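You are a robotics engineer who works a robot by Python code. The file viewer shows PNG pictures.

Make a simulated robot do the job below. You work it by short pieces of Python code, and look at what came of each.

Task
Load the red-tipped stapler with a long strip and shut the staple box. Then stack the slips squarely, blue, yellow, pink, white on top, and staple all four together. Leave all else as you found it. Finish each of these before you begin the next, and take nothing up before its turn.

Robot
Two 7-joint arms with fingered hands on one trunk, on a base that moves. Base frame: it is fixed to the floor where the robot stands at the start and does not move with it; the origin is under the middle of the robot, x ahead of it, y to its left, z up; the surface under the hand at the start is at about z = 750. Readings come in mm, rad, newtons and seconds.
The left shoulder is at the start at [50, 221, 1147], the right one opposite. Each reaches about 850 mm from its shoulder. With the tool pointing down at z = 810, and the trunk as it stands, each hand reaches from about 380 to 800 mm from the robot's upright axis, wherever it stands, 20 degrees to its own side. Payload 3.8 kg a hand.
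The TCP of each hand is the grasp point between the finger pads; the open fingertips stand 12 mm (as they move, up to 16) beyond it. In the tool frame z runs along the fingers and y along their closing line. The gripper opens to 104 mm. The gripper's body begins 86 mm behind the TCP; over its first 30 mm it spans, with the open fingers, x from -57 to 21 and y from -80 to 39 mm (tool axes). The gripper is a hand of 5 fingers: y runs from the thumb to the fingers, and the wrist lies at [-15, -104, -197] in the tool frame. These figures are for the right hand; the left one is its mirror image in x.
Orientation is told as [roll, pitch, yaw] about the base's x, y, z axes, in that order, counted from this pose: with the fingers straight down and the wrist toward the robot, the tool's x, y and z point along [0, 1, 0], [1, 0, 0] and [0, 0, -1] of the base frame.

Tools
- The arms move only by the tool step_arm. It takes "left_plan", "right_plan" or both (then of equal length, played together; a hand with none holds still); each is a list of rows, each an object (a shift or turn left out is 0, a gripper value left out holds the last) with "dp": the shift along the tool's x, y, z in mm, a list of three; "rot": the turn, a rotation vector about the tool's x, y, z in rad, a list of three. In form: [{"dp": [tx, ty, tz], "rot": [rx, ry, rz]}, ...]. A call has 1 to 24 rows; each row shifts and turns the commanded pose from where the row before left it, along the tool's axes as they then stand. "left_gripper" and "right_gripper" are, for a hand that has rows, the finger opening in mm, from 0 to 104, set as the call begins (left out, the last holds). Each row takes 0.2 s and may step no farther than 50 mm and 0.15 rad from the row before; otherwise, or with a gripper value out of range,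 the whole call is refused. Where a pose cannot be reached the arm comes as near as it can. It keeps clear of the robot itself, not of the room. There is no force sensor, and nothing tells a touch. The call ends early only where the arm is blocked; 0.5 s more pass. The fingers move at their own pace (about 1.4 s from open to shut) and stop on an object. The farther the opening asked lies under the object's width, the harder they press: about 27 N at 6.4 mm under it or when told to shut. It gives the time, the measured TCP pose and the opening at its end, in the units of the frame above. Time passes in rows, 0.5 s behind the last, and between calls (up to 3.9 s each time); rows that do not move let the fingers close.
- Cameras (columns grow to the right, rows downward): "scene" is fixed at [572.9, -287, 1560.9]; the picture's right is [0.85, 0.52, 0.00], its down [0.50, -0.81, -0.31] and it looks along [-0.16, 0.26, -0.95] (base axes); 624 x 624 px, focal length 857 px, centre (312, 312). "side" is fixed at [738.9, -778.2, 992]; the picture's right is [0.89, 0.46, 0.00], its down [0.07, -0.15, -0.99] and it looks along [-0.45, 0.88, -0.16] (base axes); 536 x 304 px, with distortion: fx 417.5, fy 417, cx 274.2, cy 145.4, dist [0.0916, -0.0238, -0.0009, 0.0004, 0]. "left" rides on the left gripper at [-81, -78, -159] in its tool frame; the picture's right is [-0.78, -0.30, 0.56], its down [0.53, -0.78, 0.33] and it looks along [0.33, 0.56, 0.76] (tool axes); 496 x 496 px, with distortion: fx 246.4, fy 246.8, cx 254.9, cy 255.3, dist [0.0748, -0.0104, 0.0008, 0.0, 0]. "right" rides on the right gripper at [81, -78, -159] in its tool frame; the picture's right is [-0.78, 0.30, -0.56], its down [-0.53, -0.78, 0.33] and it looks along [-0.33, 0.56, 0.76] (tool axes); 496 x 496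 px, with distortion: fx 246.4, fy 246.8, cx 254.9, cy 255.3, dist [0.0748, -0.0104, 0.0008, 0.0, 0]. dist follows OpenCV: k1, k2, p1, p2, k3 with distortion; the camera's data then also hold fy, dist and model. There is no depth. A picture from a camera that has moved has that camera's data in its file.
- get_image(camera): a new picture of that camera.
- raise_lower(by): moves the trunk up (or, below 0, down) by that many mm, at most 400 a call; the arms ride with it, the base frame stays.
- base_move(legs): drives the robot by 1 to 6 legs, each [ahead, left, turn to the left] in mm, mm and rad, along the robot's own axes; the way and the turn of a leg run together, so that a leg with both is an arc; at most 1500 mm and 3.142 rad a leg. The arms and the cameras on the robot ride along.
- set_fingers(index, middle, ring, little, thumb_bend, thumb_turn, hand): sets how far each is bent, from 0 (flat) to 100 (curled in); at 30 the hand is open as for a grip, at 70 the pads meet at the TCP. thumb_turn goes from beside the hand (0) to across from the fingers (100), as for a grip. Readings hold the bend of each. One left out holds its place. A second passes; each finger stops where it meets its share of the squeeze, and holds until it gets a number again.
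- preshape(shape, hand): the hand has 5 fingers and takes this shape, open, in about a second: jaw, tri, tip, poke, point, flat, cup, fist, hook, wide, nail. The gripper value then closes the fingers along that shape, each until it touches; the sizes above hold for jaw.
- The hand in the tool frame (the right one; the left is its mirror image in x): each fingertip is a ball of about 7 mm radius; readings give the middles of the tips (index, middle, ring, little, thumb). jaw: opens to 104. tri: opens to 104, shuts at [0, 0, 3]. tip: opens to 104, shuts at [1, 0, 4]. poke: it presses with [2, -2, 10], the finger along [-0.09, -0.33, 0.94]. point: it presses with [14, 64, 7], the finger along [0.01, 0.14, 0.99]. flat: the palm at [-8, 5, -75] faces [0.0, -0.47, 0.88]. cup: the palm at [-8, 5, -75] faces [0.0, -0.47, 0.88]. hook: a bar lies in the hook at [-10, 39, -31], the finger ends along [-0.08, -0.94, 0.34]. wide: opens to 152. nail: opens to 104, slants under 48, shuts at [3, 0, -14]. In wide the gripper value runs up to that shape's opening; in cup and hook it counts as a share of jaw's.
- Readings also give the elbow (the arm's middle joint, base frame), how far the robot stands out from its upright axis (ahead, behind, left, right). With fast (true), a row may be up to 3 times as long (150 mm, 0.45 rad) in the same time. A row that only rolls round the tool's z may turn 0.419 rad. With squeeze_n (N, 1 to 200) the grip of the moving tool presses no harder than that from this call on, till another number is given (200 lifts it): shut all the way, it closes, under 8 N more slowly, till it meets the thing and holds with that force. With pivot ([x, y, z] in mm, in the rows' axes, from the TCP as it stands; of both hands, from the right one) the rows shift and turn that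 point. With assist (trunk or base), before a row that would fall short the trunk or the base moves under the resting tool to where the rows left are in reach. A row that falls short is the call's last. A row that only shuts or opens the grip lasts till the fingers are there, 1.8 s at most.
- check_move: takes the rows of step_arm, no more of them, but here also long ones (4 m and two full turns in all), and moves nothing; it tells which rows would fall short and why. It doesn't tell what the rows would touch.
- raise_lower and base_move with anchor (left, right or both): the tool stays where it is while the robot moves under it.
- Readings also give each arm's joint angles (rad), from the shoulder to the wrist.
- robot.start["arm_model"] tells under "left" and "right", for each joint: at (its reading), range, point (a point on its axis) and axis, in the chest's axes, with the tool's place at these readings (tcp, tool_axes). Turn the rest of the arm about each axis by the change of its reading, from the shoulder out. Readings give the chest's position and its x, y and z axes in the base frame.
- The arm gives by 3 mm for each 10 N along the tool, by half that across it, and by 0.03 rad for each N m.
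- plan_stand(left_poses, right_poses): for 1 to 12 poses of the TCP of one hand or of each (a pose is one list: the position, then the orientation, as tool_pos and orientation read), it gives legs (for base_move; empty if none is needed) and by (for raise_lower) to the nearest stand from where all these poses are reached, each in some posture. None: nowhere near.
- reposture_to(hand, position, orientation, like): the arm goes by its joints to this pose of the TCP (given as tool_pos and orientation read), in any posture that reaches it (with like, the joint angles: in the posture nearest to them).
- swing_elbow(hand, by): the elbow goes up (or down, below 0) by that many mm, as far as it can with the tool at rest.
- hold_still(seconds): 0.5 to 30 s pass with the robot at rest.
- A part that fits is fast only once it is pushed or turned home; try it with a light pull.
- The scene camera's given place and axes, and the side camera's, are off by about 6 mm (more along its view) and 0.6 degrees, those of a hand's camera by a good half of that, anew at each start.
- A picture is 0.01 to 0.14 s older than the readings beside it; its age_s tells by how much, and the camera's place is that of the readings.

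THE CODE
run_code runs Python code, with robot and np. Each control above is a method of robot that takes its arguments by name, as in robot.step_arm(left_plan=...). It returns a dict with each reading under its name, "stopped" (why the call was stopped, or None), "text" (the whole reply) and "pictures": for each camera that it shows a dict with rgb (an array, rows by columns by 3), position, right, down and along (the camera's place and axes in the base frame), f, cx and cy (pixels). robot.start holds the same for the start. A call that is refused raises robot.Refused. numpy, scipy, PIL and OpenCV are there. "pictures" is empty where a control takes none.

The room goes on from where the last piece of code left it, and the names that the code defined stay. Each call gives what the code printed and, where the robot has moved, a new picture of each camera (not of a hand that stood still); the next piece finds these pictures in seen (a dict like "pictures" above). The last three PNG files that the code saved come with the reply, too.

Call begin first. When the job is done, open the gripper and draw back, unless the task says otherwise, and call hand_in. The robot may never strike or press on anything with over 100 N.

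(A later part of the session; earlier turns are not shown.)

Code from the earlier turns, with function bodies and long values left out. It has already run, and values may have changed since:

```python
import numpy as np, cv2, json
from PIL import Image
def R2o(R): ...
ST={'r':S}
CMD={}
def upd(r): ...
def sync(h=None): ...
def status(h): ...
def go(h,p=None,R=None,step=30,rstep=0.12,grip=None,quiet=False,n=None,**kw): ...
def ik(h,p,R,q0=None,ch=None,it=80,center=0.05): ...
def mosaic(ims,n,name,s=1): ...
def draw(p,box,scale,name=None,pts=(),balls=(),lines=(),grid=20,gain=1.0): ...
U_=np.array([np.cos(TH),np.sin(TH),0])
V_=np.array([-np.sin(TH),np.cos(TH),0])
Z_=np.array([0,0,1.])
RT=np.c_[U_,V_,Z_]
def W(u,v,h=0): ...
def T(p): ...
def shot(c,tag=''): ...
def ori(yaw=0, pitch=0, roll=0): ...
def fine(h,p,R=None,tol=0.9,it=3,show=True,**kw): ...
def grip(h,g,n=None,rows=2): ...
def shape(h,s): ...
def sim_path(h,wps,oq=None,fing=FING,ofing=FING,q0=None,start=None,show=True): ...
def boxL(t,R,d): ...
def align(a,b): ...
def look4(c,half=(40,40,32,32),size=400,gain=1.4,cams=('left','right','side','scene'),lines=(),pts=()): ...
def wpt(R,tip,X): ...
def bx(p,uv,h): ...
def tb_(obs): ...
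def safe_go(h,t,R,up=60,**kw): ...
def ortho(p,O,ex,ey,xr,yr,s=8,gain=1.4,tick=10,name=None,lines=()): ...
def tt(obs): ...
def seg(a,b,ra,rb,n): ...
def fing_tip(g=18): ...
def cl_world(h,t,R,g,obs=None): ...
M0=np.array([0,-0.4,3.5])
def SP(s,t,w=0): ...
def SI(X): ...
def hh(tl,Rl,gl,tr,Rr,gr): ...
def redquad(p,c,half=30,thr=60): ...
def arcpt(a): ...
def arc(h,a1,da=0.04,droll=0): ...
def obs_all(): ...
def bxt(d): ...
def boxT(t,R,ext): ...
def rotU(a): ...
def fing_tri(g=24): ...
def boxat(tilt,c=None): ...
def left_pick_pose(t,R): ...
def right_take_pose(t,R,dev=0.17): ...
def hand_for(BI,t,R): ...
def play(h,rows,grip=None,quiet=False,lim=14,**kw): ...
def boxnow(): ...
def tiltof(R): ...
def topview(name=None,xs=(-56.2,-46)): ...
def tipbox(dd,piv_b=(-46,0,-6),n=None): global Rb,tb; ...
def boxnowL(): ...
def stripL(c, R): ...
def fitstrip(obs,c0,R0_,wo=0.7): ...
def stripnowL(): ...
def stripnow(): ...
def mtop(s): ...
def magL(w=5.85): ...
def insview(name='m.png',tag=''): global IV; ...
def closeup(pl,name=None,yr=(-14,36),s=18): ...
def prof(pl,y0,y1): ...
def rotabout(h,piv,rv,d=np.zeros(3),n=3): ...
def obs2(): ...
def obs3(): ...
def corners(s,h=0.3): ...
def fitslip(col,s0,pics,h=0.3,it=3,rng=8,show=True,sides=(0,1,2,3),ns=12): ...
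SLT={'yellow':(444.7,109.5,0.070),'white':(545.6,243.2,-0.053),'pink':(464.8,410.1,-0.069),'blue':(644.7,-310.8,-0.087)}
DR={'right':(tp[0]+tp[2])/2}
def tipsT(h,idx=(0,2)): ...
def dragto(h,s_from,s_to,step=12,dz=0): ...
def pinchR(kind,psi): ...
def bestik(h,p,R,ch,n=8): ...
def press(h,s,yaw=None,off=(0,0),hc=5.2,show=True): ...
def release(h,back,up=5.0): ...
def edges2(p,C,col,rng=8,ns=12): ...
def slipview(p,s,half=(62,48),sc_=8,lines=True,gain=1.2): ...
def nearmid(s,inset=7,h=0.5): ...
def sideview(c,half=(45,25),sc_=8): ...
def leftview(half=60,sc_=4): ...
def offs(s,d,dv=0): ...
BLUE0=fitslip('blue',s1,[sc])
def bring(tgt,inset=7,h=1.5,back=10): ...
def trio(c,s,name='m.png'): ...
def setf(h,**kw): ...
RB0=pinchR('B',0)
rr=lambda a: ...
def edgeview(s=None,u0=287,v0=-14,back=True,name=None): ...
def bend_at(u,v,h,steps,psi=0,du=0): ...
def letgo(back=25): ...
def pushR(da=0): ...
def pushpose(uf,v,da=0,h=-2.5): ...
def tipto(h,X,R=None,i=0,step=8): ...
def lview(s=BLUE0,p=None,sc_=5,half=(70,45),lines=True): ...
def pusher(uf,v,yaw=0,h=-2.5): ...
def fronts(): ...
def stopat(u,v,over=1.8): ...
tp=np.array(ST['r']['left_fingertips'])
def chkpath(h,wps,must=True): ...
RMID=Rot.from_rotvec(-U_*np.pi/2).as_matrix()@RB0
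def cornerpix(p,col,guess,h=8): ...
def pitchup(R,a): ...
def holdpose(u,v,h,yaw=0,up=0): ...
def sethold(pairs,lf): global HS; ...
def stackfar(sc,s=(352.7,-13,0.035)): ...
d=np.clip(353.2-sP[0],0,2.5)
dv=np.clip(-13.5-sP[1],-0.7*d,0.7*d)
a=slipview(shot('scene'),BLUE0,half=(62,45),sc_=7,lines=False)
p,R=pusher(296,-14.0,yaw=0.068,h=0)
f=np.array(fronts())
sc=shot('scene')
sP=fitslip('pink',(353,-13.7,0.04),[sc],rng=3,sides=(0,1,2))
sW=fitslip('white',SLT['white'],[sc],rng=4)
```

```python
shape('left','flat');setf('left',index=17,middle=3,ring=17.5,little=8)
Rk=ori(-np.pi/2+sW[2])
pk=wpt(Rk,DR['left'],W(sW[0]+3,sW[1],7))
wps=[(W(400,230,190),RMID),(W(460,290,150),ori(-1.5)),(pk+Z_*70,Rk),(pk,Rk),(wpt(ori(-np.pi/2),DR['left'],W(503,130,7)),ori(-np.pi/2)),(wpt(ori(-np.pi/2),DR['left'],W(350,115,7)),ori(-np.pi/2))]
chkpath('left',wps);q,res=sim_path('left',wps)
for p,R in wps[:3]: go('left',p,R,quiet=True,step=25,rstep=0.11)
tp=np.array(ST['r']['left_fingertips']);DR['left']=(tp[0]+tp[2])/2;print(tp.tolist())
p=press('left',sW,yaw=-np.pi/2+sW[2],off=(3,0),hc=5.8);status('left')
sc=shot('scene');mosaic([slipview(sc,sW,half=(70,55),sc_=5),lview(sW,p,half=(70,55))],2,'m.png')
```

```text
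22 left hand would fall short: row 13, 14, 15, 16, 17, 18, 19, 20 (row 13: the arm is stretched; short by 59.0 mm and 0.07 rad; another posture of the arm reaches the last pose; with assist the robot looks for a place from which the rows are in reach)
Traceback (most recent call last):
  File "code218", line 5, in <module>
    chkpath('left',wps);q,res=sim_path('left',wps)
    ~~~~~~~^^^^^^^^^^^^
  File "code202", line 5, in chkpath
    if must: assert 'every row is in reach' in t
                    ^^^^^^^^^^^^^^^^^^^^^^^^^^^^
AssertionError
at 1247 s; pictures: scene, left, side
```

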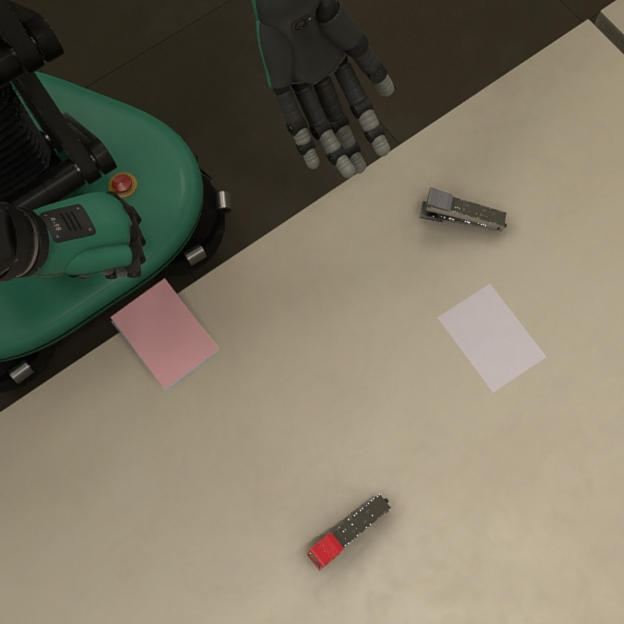

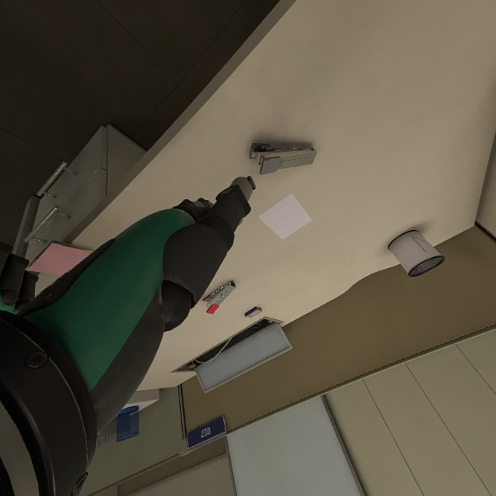

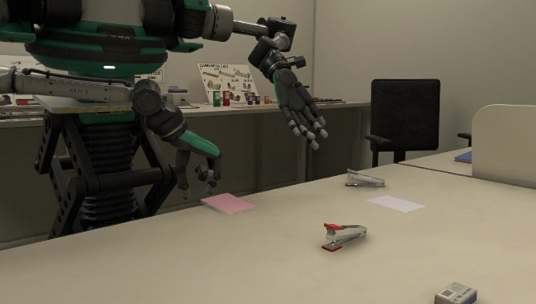

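```python
Rk=ori(sW[2]);pk=wpt(Rk,DR['left'],W(sW[0],sW[1],7))
wps=[(W(400,230,190),RMID),(W(420,240,170),ori(-1.4)),(W(440,240,130),ori(-0.6)),(pk+Z_*70,Rk),(pk,Rk),(wpt(ori(0),DR['left'],W(515,130,7)),ori(0)),(wpt(ori(0),DR['left'],W(425,115,7)),ori(0))]
chkpath('left',wps);q,res=sim_path('left',wps)
for p,R in wps[:4]: go('left',p,R,quiet=True,step=25,rstep=0.11)
tp=np.array(ST['r']['left_fingertips']);DR['left']=(tp[0]+tp[2])/2;print(tp.tolist())
p=press('left',sW,hc=5.8);status('left')
m1=np.array([520,135,-0.02]);dragto('left',sW,m1,step=10)
sc=shot('scene');print(tipsT('left')[0].tolist());mosaic([slipview(sc,m1,half=(70,55),sc_=5)],1,'m.png')
```

```text
24 every row is in reach
  leg: ikerr 0.0 0.000 margin 0.22 clear 176 h 82 [ 0.03  1.19 -0.25  1.92  0.19  0.3  -0.7 ]
  leg: ikerr 0.0 0.000 margin 0.55 clear 200 h 101 [ 1.54  0.89 -1.38  1.11 -1.08  1.35  1.87]
  leg: ikerr 0.0 0.000 margin 0.12 clear 247 h 118 [ 1.48  1.05 -1.46  1.47 -1.52  0.84  2.88]
  leg: ikerr 11.1 0.252 margin 0.03 clear 192 h 59 [ 0.65  0.2   0.03  1.46 -2.83  1.33  2.97]
  leg: ikerr 10.3 0.064 margin 0.03 clear 156 h -11 [ 0.59  0.2   0.    1.33 -2.83  1.14  2.97]
  leg: ikerr 69.1 0.359 margin 0.03 clear 69 h -8 [ 0.44 -0.02 -0.09  1.58 -2.83  1.2   2.97]
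  leg: ikerr 89.4 0.432 margin 0.03 clear 2 h 13 [ 0.13 -0.09 -0.09  1.96 -2.83  1.28  2.97]
[[-8.8, 76.2, -6.5], [10.9, 102.4, -14.7], [30.0, 77.8, -8.1], [51.3, 71.1, -31.2], [-40.7, 56.2, -45.4]]
STOPPED/SHORT None ['left hand out of reach, approached as far as the arm can: row 2 (row 2: joint 5, 7 at its end (1 is at the shoulder); short by 3.0 mm and 0.035 rad)']
left t 1263.4 pos [523.2  38.5 753.3] ori [-0.006 -0.002 -0.458] err [ 0.112 -0.162 -0.9  ] [-0.006  0.001 -0.012] gap 40.1 q [ 0.59  0.21  0.01  1.34 -2.86  1.16  3.  ] stop None
Traceback (most recent call last):
  File "code150", line 5, in press
    fine(h,wpt(R,DR[h],c+Z_*12),R,step=10,show=False)
    ~~~~^^^^^^^^^^^^^^^^^^^^^^^^^^^^^^^^^^^^^^^^^^^^^
  File "code12", line 24, in fine
    CMD[h]=(t,Rm if np.linalg.norm(er)>=0.008 else R);go(h,p,R,quiet=True,n=2)
                                                      ~~^^^^^^^^^^^^^^^^^^^^^^
  File "code3", line 44, in go
    return play(h,rows_to(p0,Ra,p,R,step,rstep,n),grip,quiet,**kw)
  File "code65", line 10, in play
    print('STOPPED/SHORT',r['stopped'],[l for l in r['text'].split('\n') if 'reach' in l]); status(h); sync(h); raise RuntimeError('move fell short')
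                                                                                                                ^^^^^^^^^^^^^^^^^^^^^^^^^^^^^^^^^^^^^
RuntimeError: move fell short
at 1263 s; pictures: scene, left, side
```

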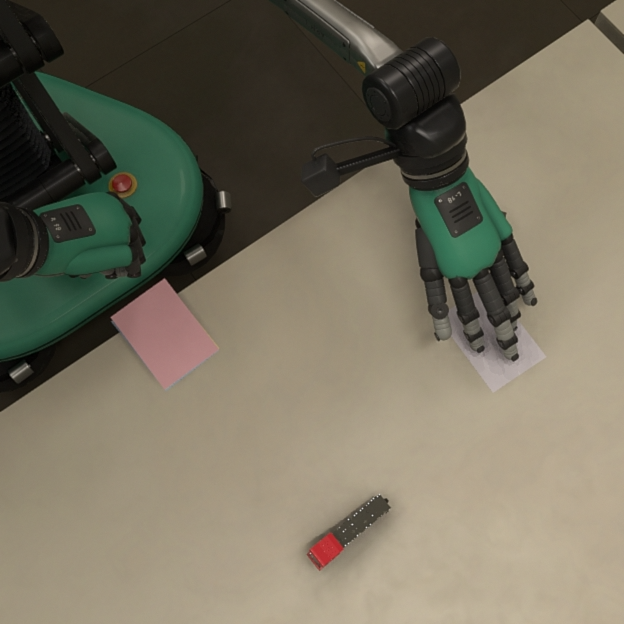

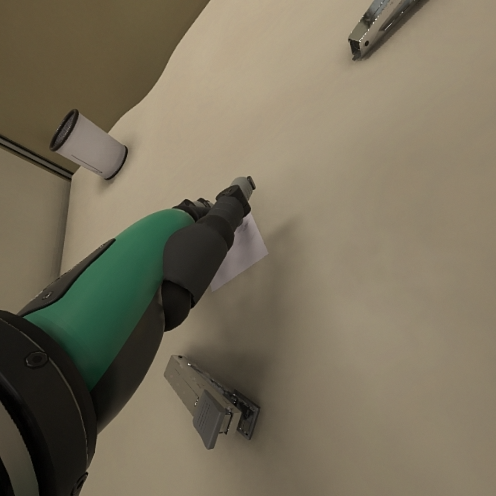

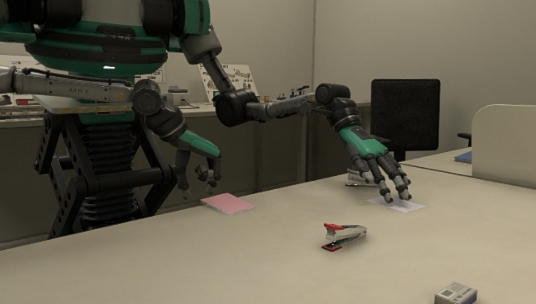

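```python
go('left',CMD['left'][0]+Z_*30,ori(-0.2),quiet=True,step=10)
go('left',W(420,240,130),ori(-0.5),quiet=True,step=25);go('left',W(380,230,240),ori(-0.6),quiet=True,step=25);status('left')
pT=W(390,240,230);qT=ik('left',pT,ori(-0.2),np.array([0.82,0.72,-0.8,1.36,0.66,-0.93,0.5]));print(qT)
r=upd(robot.reposture_to(hand='left',position=pT.tolist(),orientation=list(map(float,R2o(ori(-0.2)))),like=qT[0].tolist()));sync('left');status('left');print(r['stopped'])
wps=[(pk+Z_*70,Rk),(pk,Rk),(wpt(ori(0),DR['left'],W(515,130,7)),ori(0)),(wpt(ori(0),DR['left'],W(425,115,7)),ori(0))]
chkpath('left',wps);q,res=sim_path('left',wps)
```

```text
left t 1267.3 pos [439.1  69.7 991.8] ori [ 0.005  0.002 -0.991] err [-0.042  2.962  2.3  ] [ 0.004 -0.003  0.002] gap 40.1 q [ 0.79  0.42  0.08  1.78 -2.35  1.87  2.76] stop None
(array([ 1.237,  1.183, -0.934,  1.869,  1.2  , -1.211,  0.425]), np.float64(1.2789769243681803e-13), np.float64(3.540704980130695e-16), np.float64(0.6438824938409902))
left t 1272.4 pos [451.4  72.  978.9] ori [-0.002  0.    -0.595] err [0. 0. 0.] [0. 0. 0.] gap 40.1 q [ 1.21  1.18 -0.89  1.87  1.2  -1.22  0.42] stop None
None
10 every row is in reach
  leg: ikerr 0.0 0.000 margin 0.68 clear 195 h 57 [ 1.06  0.88 -1.01  1.47  0.87 -0.97  0.51]
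  leg: ikerr 0.0 0.000 margin 1.10 clear 158 h -13 [ 0.97  0.8  -1.03  1.34  0.8  -0.83  0.5 ]
  leg: ikerr 0.0 0.000 margin 0.95 clear 67 h -12 [ 0.91  0.65 -1.04  1.53  0.49 -1.06  0.85]
  leg: ikerr 0.0 0.000 margin 0.62 clear 38 h -12 [ 0.73  0.8  -1.02  1.9   0.36 -1.18  1.02]
at 1272 s; pictures: scene, left, side
```

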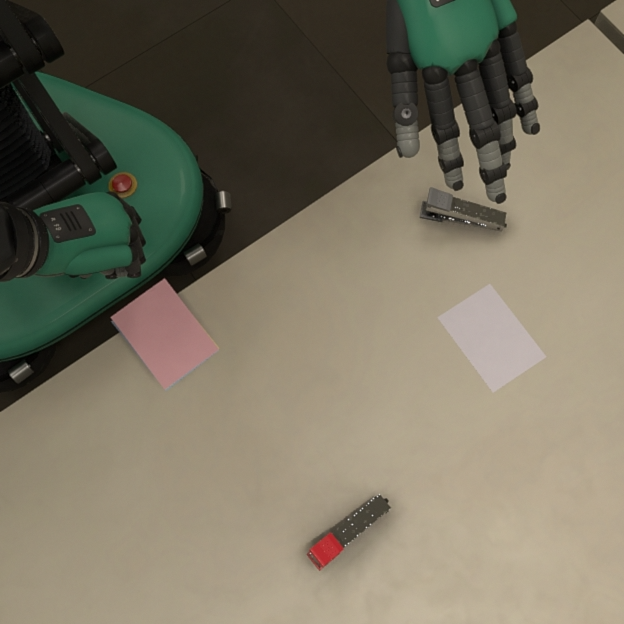

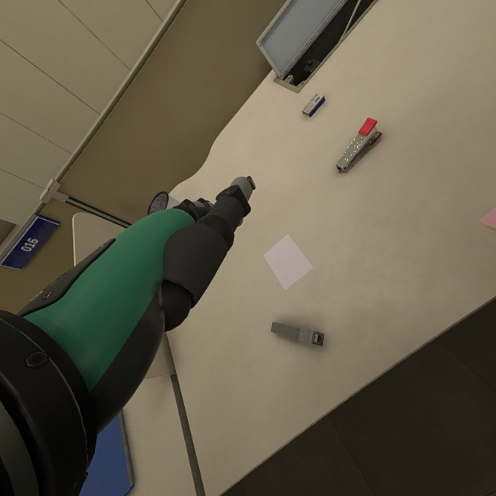

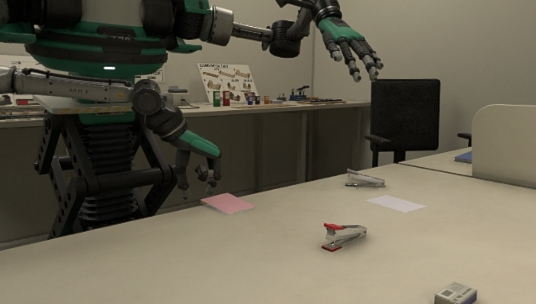

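```python
go('right',W(255,-170,30),quiet=True,step=25)
go('left',pk+Z_*60,Rk,quiet=True,step=25)
tp=np.array(ST['r']['left_fingertips']);DR['left']=(tp[0]+tp[2])/2
p=press('left',sW,hc=5.8)
m1=np.array([520,135,-0.02]);dragto('left',sW,m1,step=10)
sc=shot('scene');print(tipsT('left')[0].tolist());a=slipview(sc,m1,half=(70,55),sc_=4)
s_=fitslip('white',m1,[sc],rng=8,sides=(0,1))
m2=np.array([425,115,0]);dragto('left',m1,m2,step=10)
go('left',CMD['left'][0]+U_*4.5,quiet=True,n=4)
release('left',-U_*1.2)
go('left',CMD['left'][0]+Z_*70+V_*50,quiet=True)
sc=shot('scene');mosaic([a,slipview(sc,m2,half=(80,55),sc_=4)],2,'m.png')
```

```text
pressed [[546.0, 223.8, 7.0], [547.5, 261.9, 7.9]] [[-8.2, 78.2, -7.2], [30.0, 77.8, -8.1]]
[[522.0, 117.8, 7.8], [521.6, 155.9, 8.0]]
white u 522.5 v 135.9 yaw 0.0083 n [12, 12, 0, 0] side res [0.08, -0.02, None, None] rms 0.14
eased [[430.9, 95.5, 8.4], [431.9, 134.1, 8.0]] [[-9.2, 79.3, -8.6], [29.4, 80.3, -8.3]]
at 1293 s; pictures: scene, right, left, side, m.png
```

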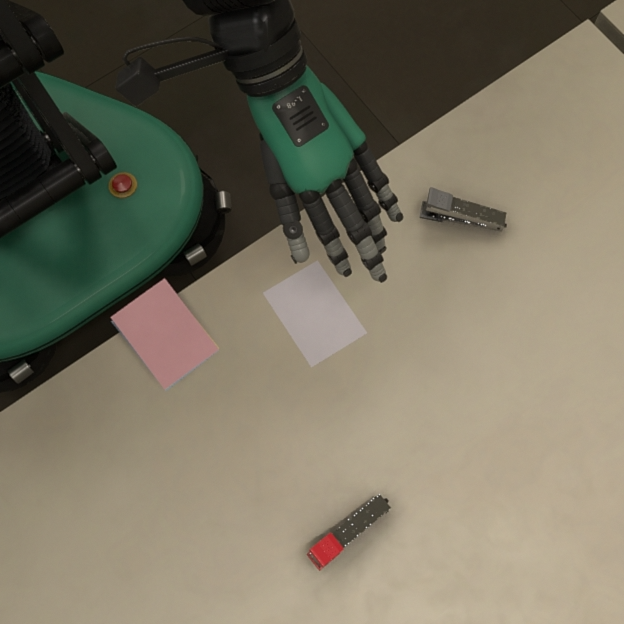

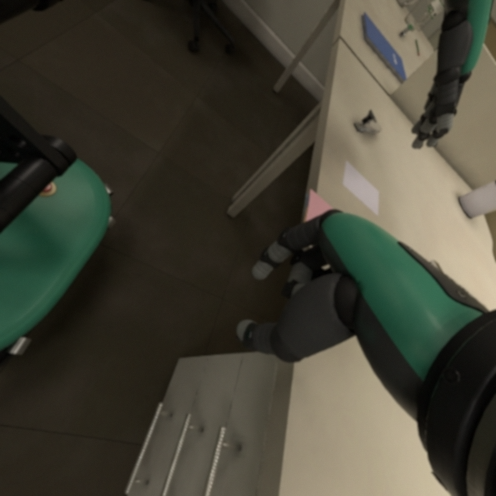

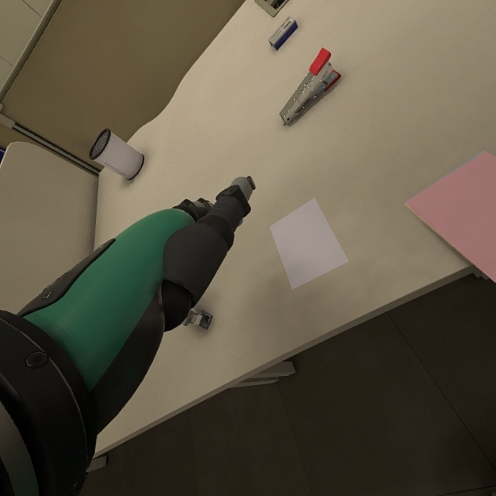

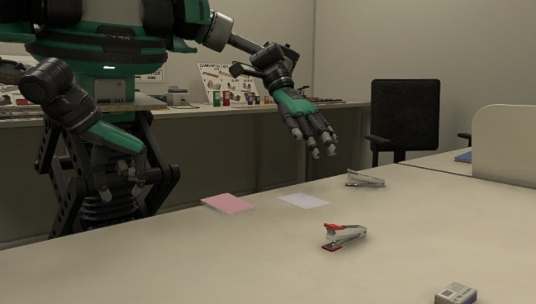

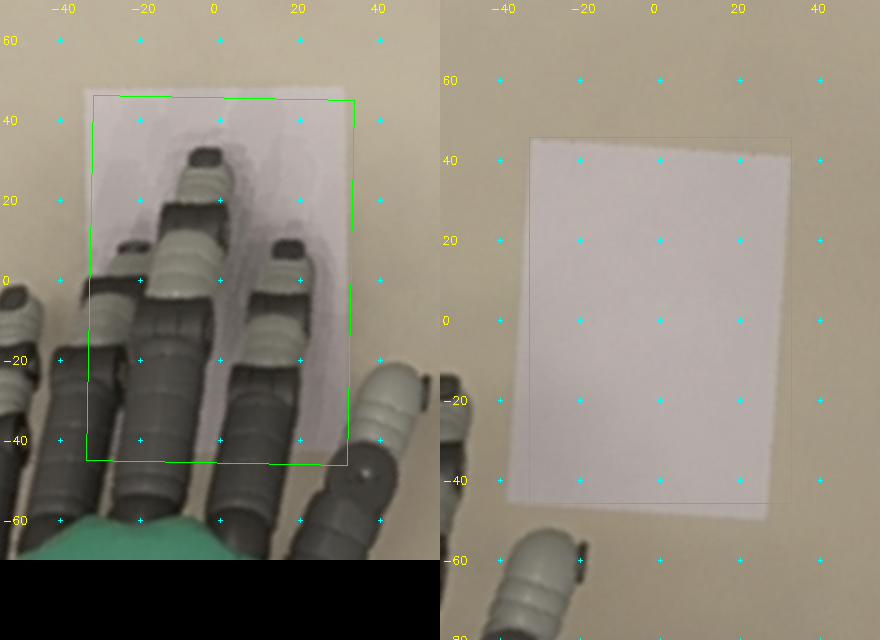

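```python
sW=fitslip('white',(422.7,117.7,-0.065),[sc],rng=5)
Rk=ori(-np.pi/2+sW[2]);pk=wpt(Rk,DR['left'],W(sW[0]+6,sW[1],7))
wps=[(pk+Z_*80,Rk),(pk,Rk),(wpt(ori(-np.pi/2),DR['left'],W(352,117,7)),ori(-np.pi/2)),(wpt(ori(-np.pi/2),DR['left'],W(352,117,90)),ori(-np.pi/2))]
chkpath('left',wps);q,res=sim_path('left',wps)
go('left',*wps[0],quiet=True,step=25,rstep=0.11)
tp=np.array(ST['r']['left_fingertips']);DR['left']=(tp[0]+tp[2])/2
p=press('left',sW,yaw=-np.pi/2+sW[2],off=(6,0),hc=6.0)
m3=np.array([346.5,117,0]);dragto('left',sW,m3,step=7)
t_,p=tipsT('left');print(t_.tolist(),p['tips'][[0,2]].tolist())
sc=shot('scene');mosaic([slipview(sc,m3,half=(70,55),sc_=5),lview(m3,p,half=(70,55))],2,'m.png')
```

```text
white u 422.7 v 117.8 yaw -0.0679 n [12, 12, 12, 12] side res [0.02, 0.0, 0.05, 0.02] rms 0.11
12 every row is in reach
  leg: ikerr 0.0 0.000 margin 0.48 clear 234 h 68 [ 1.2   0.61 -0.9   0.91  1.68 -1.53 -1.5 ]
  leg: ikerr 0.0 0.000 margin 0.51 clear 299 h -12 [ 1.14  0.48 -0.88  0.67  1.61 -1.45 -1.68]
  leg: ikerr 0.0 0.000 margin 0.60 clear 275 h -12 [ 0.82  0.81 -0.79  1.33  1.64 -1.32 -1.38]
  leg: ikerr 0.0 0.000 margin 0.58 clear 274 h 15 [ 0.9   0.89 -0.75  1.48  1.69 -1.42 -1.23]
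pressed [[411.1, 120.2, 6.8], [449.0, 118.2, 8.5]] [[-7.9, 77.7, -5.8], [30.0, 77.2, -7.4]]
[[335.2, 115.5, 6.5], [372.8, 117.2, 8.0]] [[-7.7, 78.8, -5.9], [30.0, 77.2, -7.4]]
at 1304 s; pictures: scene, left, side, m.png
```

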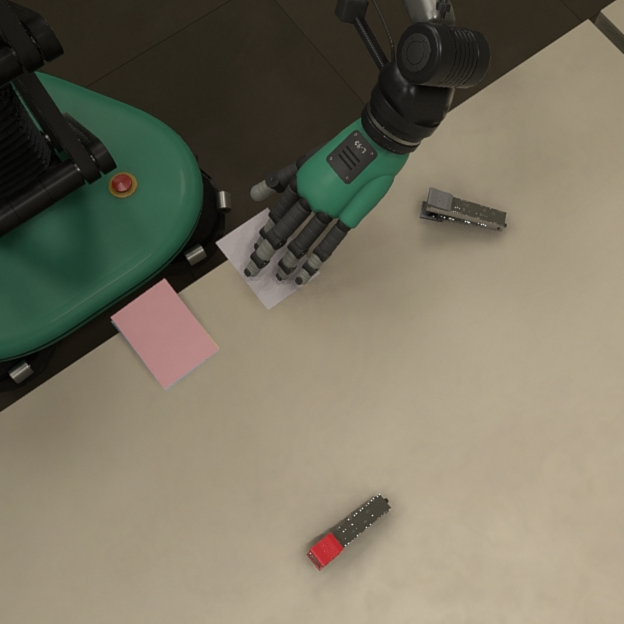

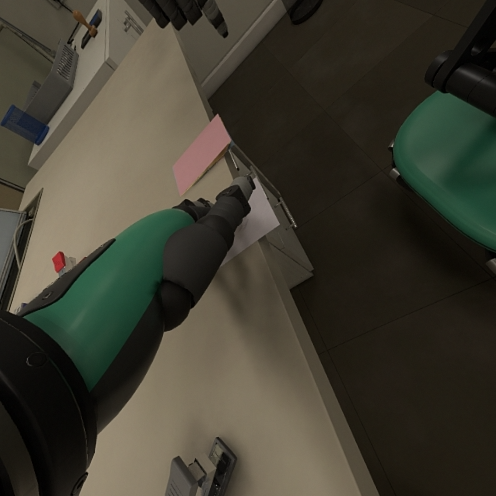

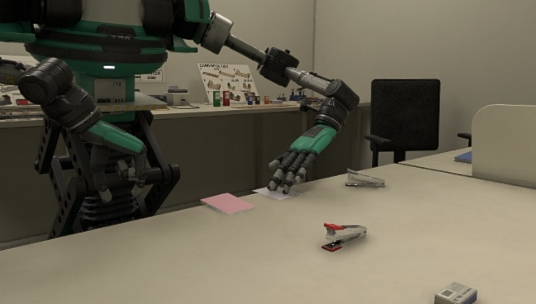

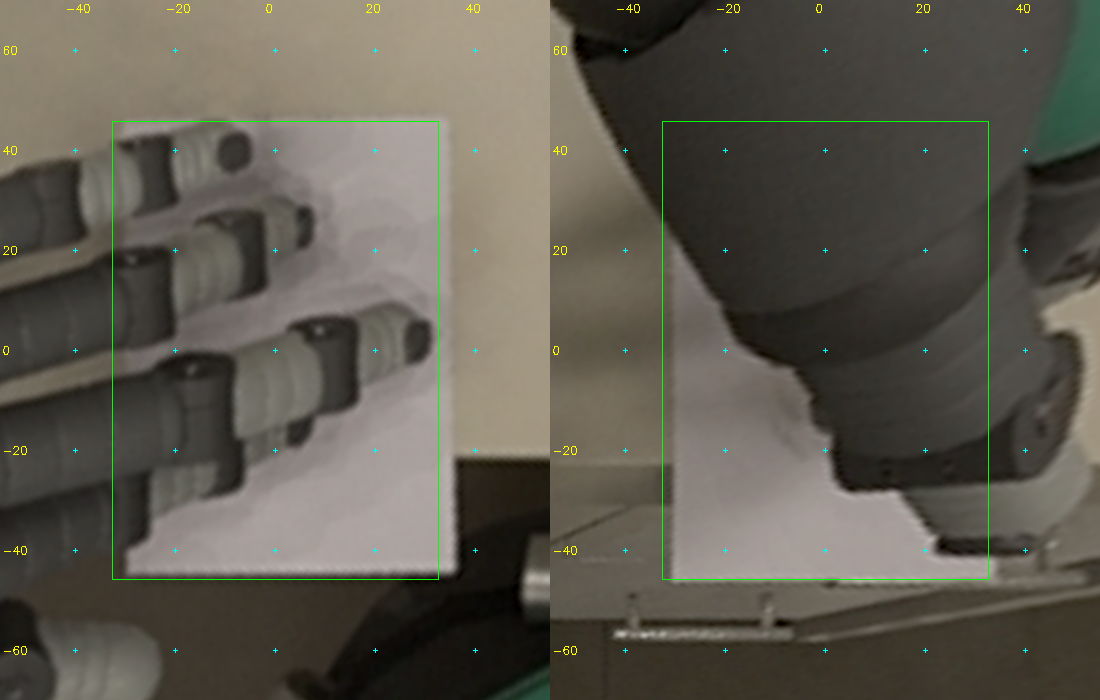

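```python
go('left',CMD['left'][0]+U_*1.2,quiet=True,n=3)
go('left',CMD['left'][0]+Z_*3.5-V_*0.8,quiet=True,n=14)
go('left',CMD['left'][0]+Z_*8,quiet=True,n=3)
go('left',CMD['left'][0]+Z_*70+V_*40,quiet=True)
sc=shot('scene');sW=fitslip('white',(347.5,115,0.01),[sc],rng=8)
a=slipview(sc,sW,half=(70,55),sc_=5)
go('left',W(400,240,190),ori(-1.4),quiet=True,step=25)
shape('left','tip');grip('left',26,200,rows=4)
wps=[(W(400,250,190),RMID),(W(370,240,170),RB0),(W(300,170,90),RB0),(W(255,120,10),RB0)]
chkpath('left',wps,False);q,res=sim_path('left',wps);Image.fromarray(a).save('m.png')
```

```text
white u 348.6 v 115.7 yaw 0.0007 n [13, 12, 10, 16] side res [0.07, -0.07, 0.13, -0.05] rms 0.14
left gap 24.0 tips [[-0.7, 20.0, 3.7], [9.1, -3.9, -47.4], [24.7, -7.5, -54.2], [37.7, -8.6, -61.1], [0.0, -21.2, 3.6]] bend [59.0, 93.0, 95.0, 96.0, 60.0, 100.0]
17 every row is in reach
  leg: ikerr 0.0 0.000 margin 0.24 clear 351 h 82 [ 0.    0.52  0.24  1.88  1.84 -0.73 -2.76]
  leg: ikerr 0.0 0.000 margin 0.24 clear 317 h 86 [ 0.3   1.24 -0.5   2.27  0.33 -0.97 -2.07]
  leg: ikerr 0.0 0.000 margin 0.17 clear 237 h 39 [ 0.25  1.11 -0.84  2.34 -0.14 -1.08 -1.81]
  leg: ikerr 0.0 0.000 margin 0.20 clear 209 h -41 [ 0.19  0.91 -1.05  2.19 -0.48 -1.11 -1.69]
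at 1315 s; pictures: scene, left, side, m.png
```

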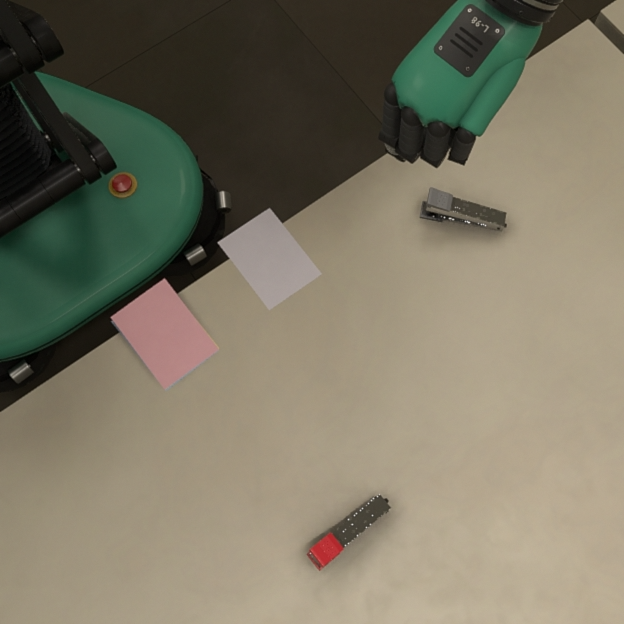

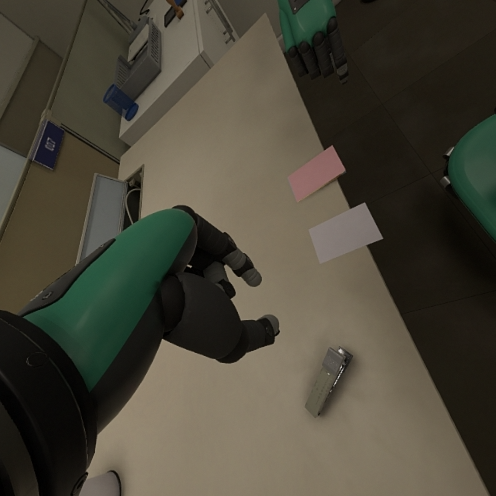

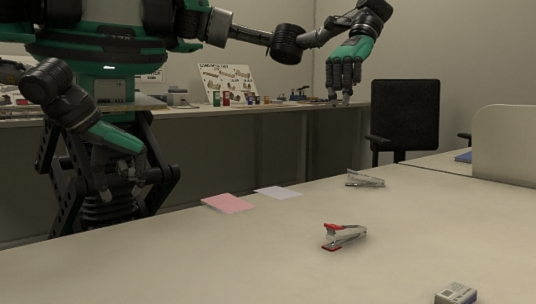

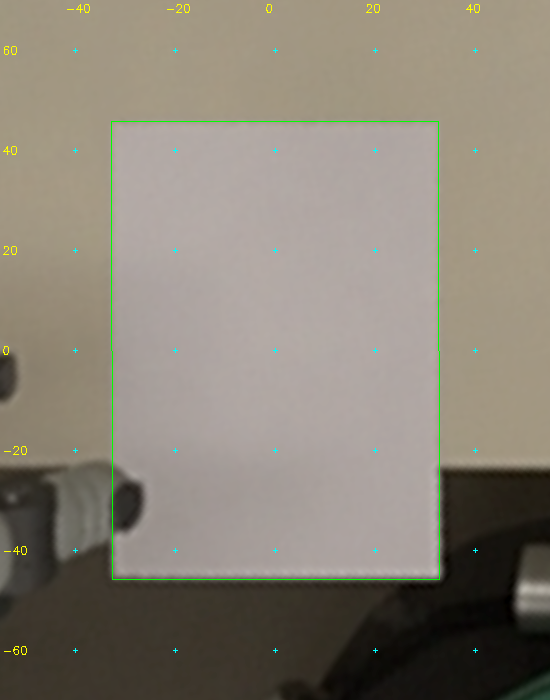

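```python
for p,R in wps: go('left',p,R,quiet=True,step=22,rstep=0.11)
status('left')
grip('left',18,200,rows=3)
pp=wpt(RB0,M0,nearmid(sW,7,0.5))
fine('left',pp-U_*22,RB0,step=8,show=False)
fine('left',pp,RB0,step=4,tol=1.0)
a=leftview(55,5)
r=grip('left',0,3,rows=8);upd(robot.hold_still(seconds=0.6));print(ST['r']['left_fingertips'],ST['r']['left_finger_gap'])
b=leftview(55,5);sc=shot('scene')
mosaic([a,b,slipview(sc,sW,half=(70,55),sc_=4),sideview(W(345,115,5),half=(34,22),sc_=8)],2,'m.png');print(tipsT('left',(0,4))[0])
```

```text
left t 1324.6 pos [279.6  12.5 760.4] ori [ 2.246  1.57  -1.288] err [-1.921 -0.567  0.9  ] [-0.001 -0.     0.001] gap 23.9 q [-0.14  0.73 -0.7   2.2  -0.52 -0.99 -1.96] stop None
left gap 17.4 tips [[-0.1, 15.1, 3.7], [8.9, -2.8, -46.7], [24.7, -7.5, -54.2], [35.9, -8.6, -62.3], [0.0, -17.1, 3.0]] bend [63.0, 93.0, 95.0, 96.0, 64.0, 100.0]
left at [306.384 116.044   0.667] err [-0.009  0.393  0.567] 0.003 k 1 gap 17.5 q [ 0.02  0.66 -0.71  2.05 -0.41 -0.95 -2.02]
left gap 0.0 tips [[-0.1, 6.5, 5.3], [8.9, -3.2, -53.2], [25.1, -7.0, -59.1], [36.7, -7.1, -66.5], [-0.3, -6.5, 4.3]] bend [67.0, 97.0, 98.0, 99.0, 70.0, 100.0]
[[-0.1, 6.5, 5.3], [8.9, -3.2, -53.2], [25.1, -7.0, -59.1], [35.9, -7.1, -67.3], [-0.3, -6.5, 4.3]] 0.0
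[[311.8 116.4  -6. ]
 [310.7 116.6   7. ]]
at 1335 s; pictures: scene, left, side, m.png
```

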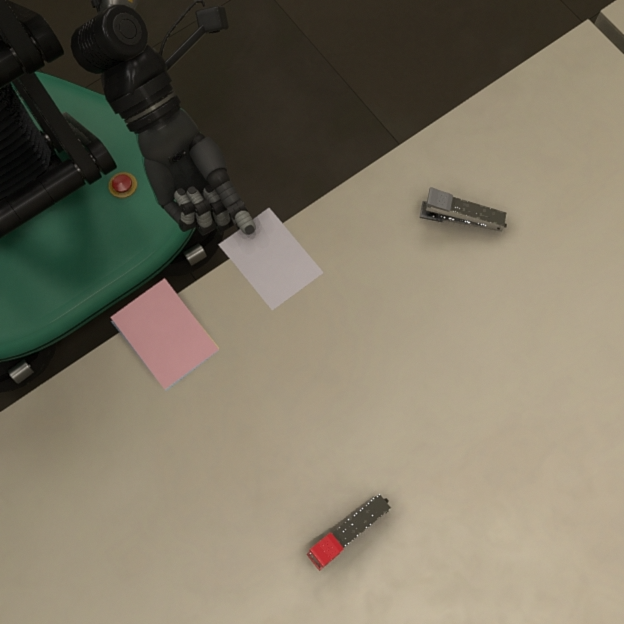

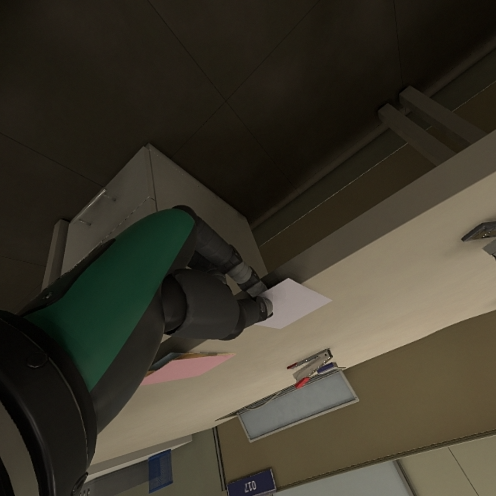

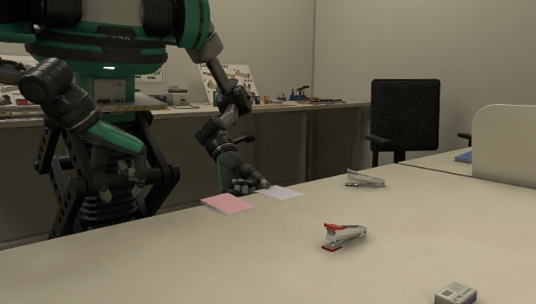

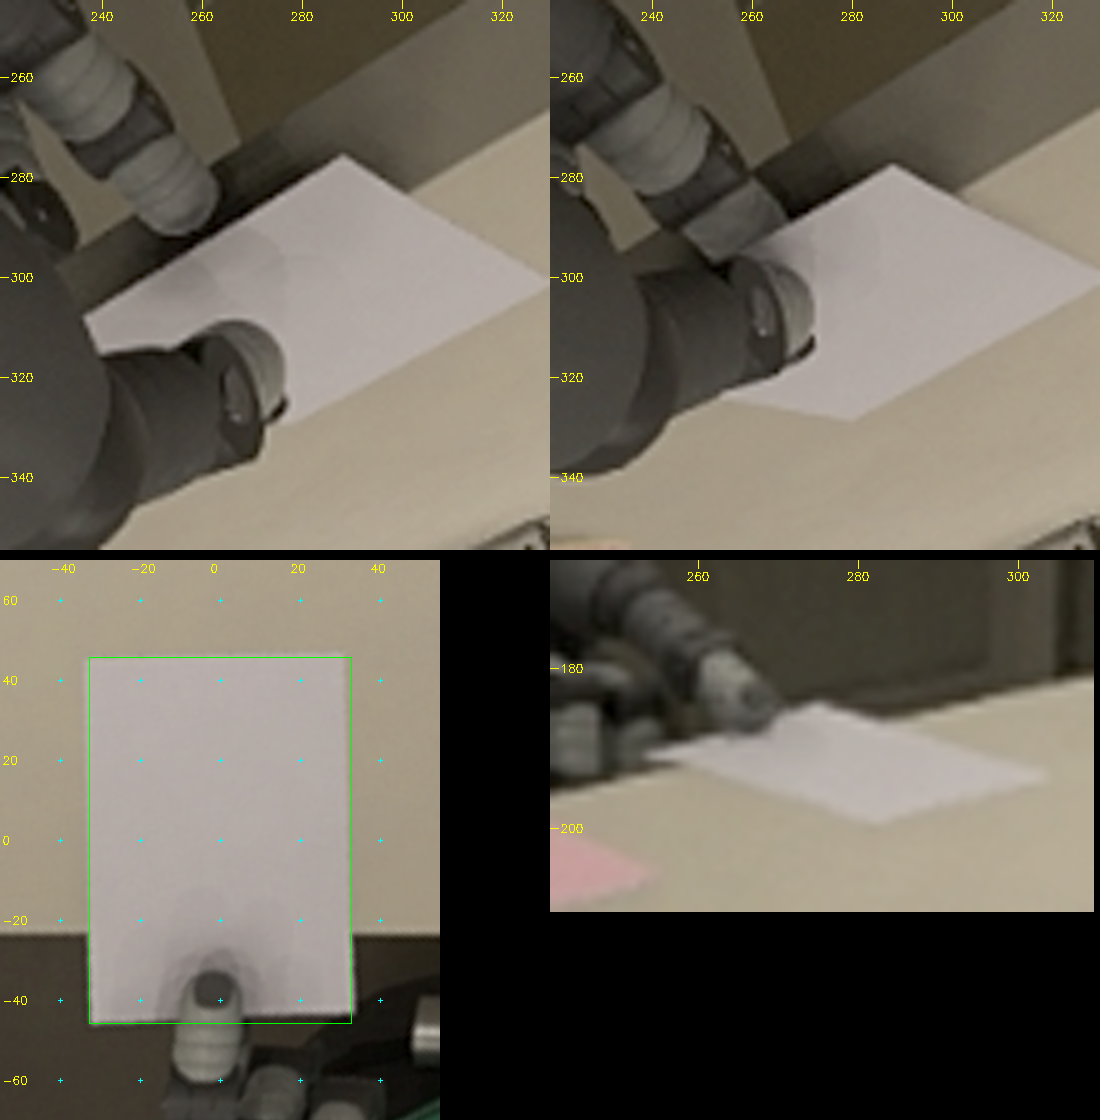

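```python
go('left',CMD['left'][0]+Z_*20,pitchup(RB0,0.08),quiet=True,step=4)
Ru=pitchup(RB0,0.2)
go('left',wpt(Ru,M0,W(300,115,45)),Ru,quiet=True,step=7)
a=sideview(W(345,115,30),half=(34,25),sc_=8)
Ru=pitchup(pinchR('B',0.02),0.2)
go('left',wpt(Ru,M0,W(295,-15,40)),Ru,quiet=True,step=12)
sc=shot('scene');sd=shot('side');lf=shot('left')
mosaic([draw(sc,(80,250,230,400),5,gain=1.3),draw(sd,(185,170,265,220),11,gain=1.3)],2,'m.png');print(tipsT('left',(0,4))[0]);Image.fromarray(a).save('a.png')
```

```text
[[298.2 -16.1  34.7]
 [294.6 -16.   47.2]]
at 1346 s; pictures: scene, left, side, m.png, a.png
```

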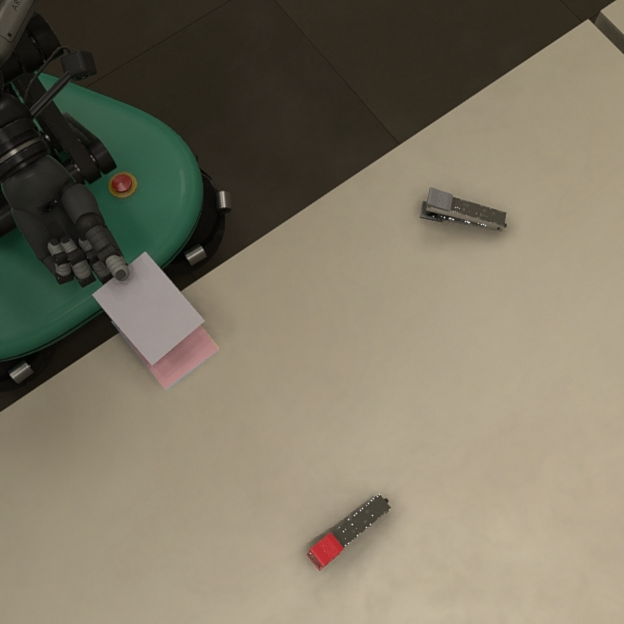

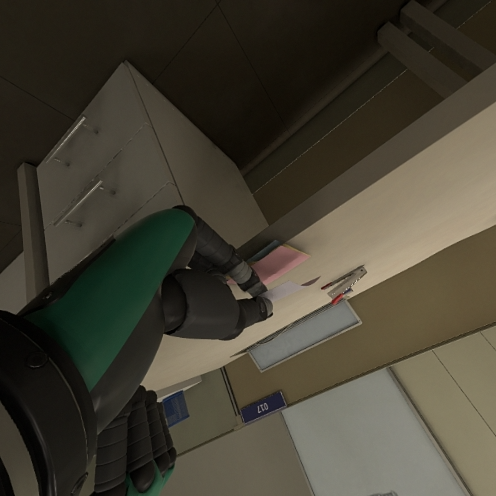

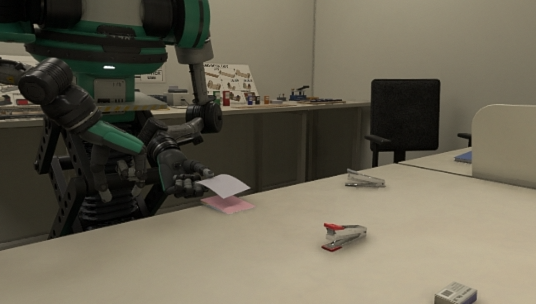

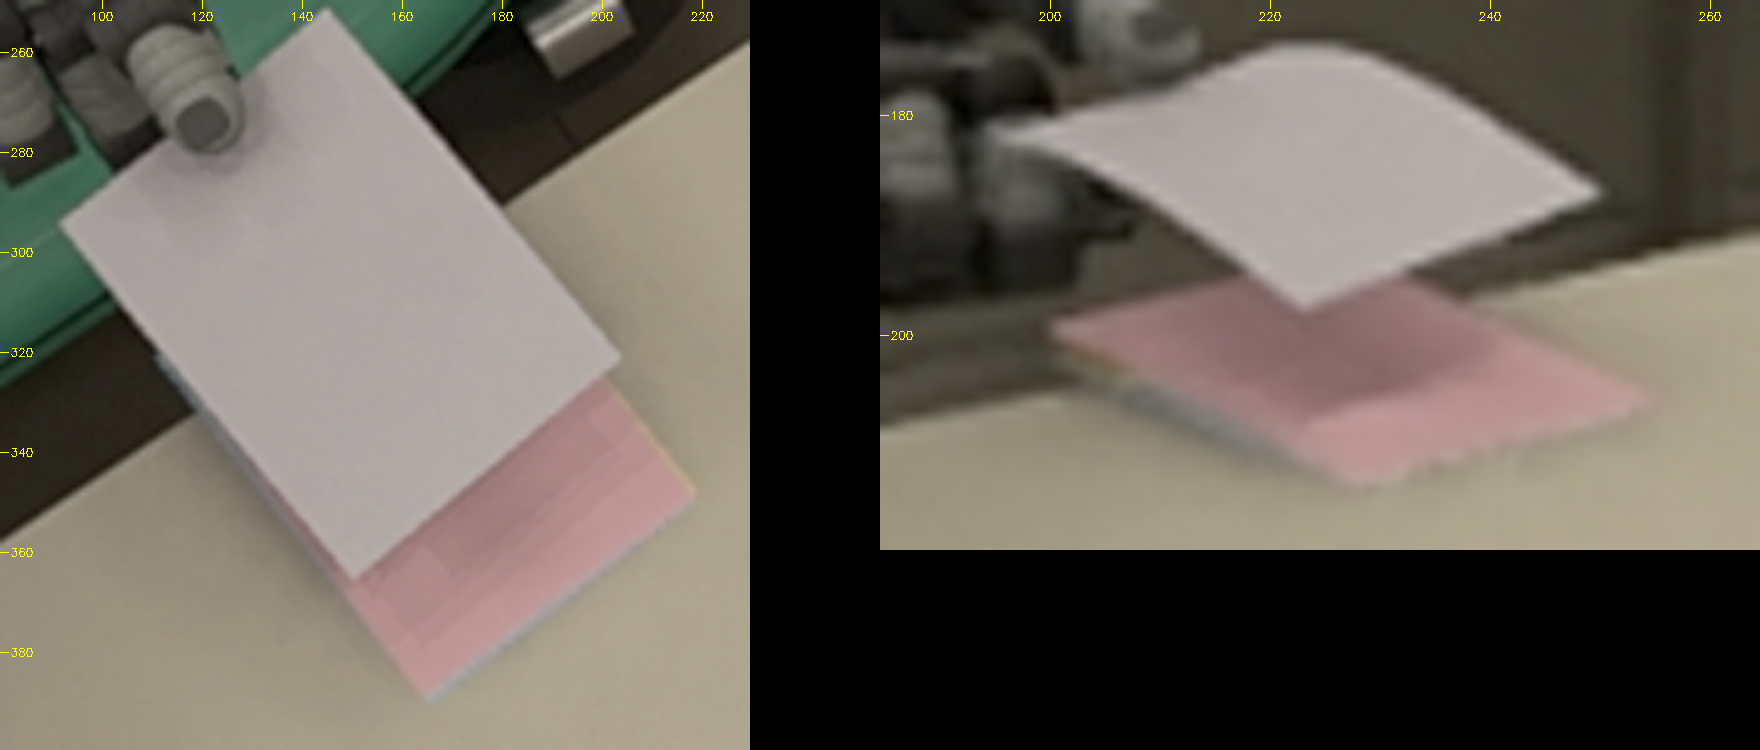

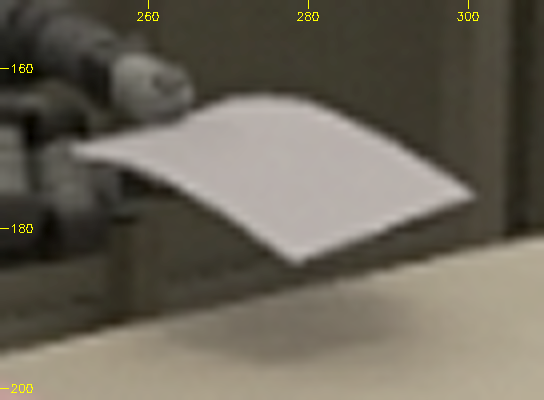

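```python
sethold((((91.5,294),(193,182)),((150.5,366),(223,198)),((204.3,321),(250.5,187)),((145,250.7),(219,174.5))),lf)
p,R=holdpose(289,-14.8,25,0.035,-0.17);ui=T(p+R@lf['tips'][0])[0];print(T(p),ui,(RT.T@R).round(2))
p=p-U_*max(0,ui-295.5);go('left',p,R,quiet=True,step=4,rstep=0.03)
p,R=holdpose(289,-14.8,7,0.035,-0.17);ui=T(p+R@lf['tips'][0])[0];p=p-U_*max(0,ui-295.5)
fine('left',p,R,step=2.5,rstep=0.03);print(tipsT('left',(0,4))[0])
a=sideview(W(340,-12,0),half=(40,22),sc_=7);b=slipview(shot('scene'),BLUE0,half=(70,45),sc_=5)
grip('left',26,200,rows=4)
go('left',CMD['left'][0]-U_*38,quiet=True,step=7)
c=sideview(W(340,-12,0),half=(40,22),sc_=7);sc=shot('scene');d=slipview(sc,BLUE0,half=(70,45),sc_=5)
mosaic([a,b,c,d],2,'m.png')
```

```text
[291.2 -49.2  35.4] [0.1, 0.1]
[381.1 -41.7  23.5] [1.1, 1.1]
[376.8  23.3  31.4] [0.8, 0.8]
[284.9  15.1  39. ] [1.0, 1.0]
roll,pitch,yaw [0.089 0.106 0.092]
near mid in tool [ 0.566  2.058 -4.162]
[292.848 -14.09   27.561] 298.99657633047315 [[-0.02  0.14  0.99]
 [-1.   -0.09 -0.01]
 [ 0.09 -0.99  0.14]]
left at [288.895 -13.563   9.716] err [-0.457  0.527  0.155] 0.003 k 1 gap 0.0 q [ 0.02  0.31 -0.87  1.89 -0.83 -0.94 -1.89]
[[295.1 -14.1   4. ]
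 [292.3 -12.7  16.7]]
left gap 24.2 tips [[-0.1, 20.2, 3.6], [8.3, -3.4, -47.1], [25.1, -7.3, -55.2], [35.3, -7.6, -62.0], [0.2, -21.1, 3.4]] bend [59.0, 93.0, 95.0, 96.0, 61.0, 100.0]
at 1359 s; pictures: scene, left, side, m.png
```

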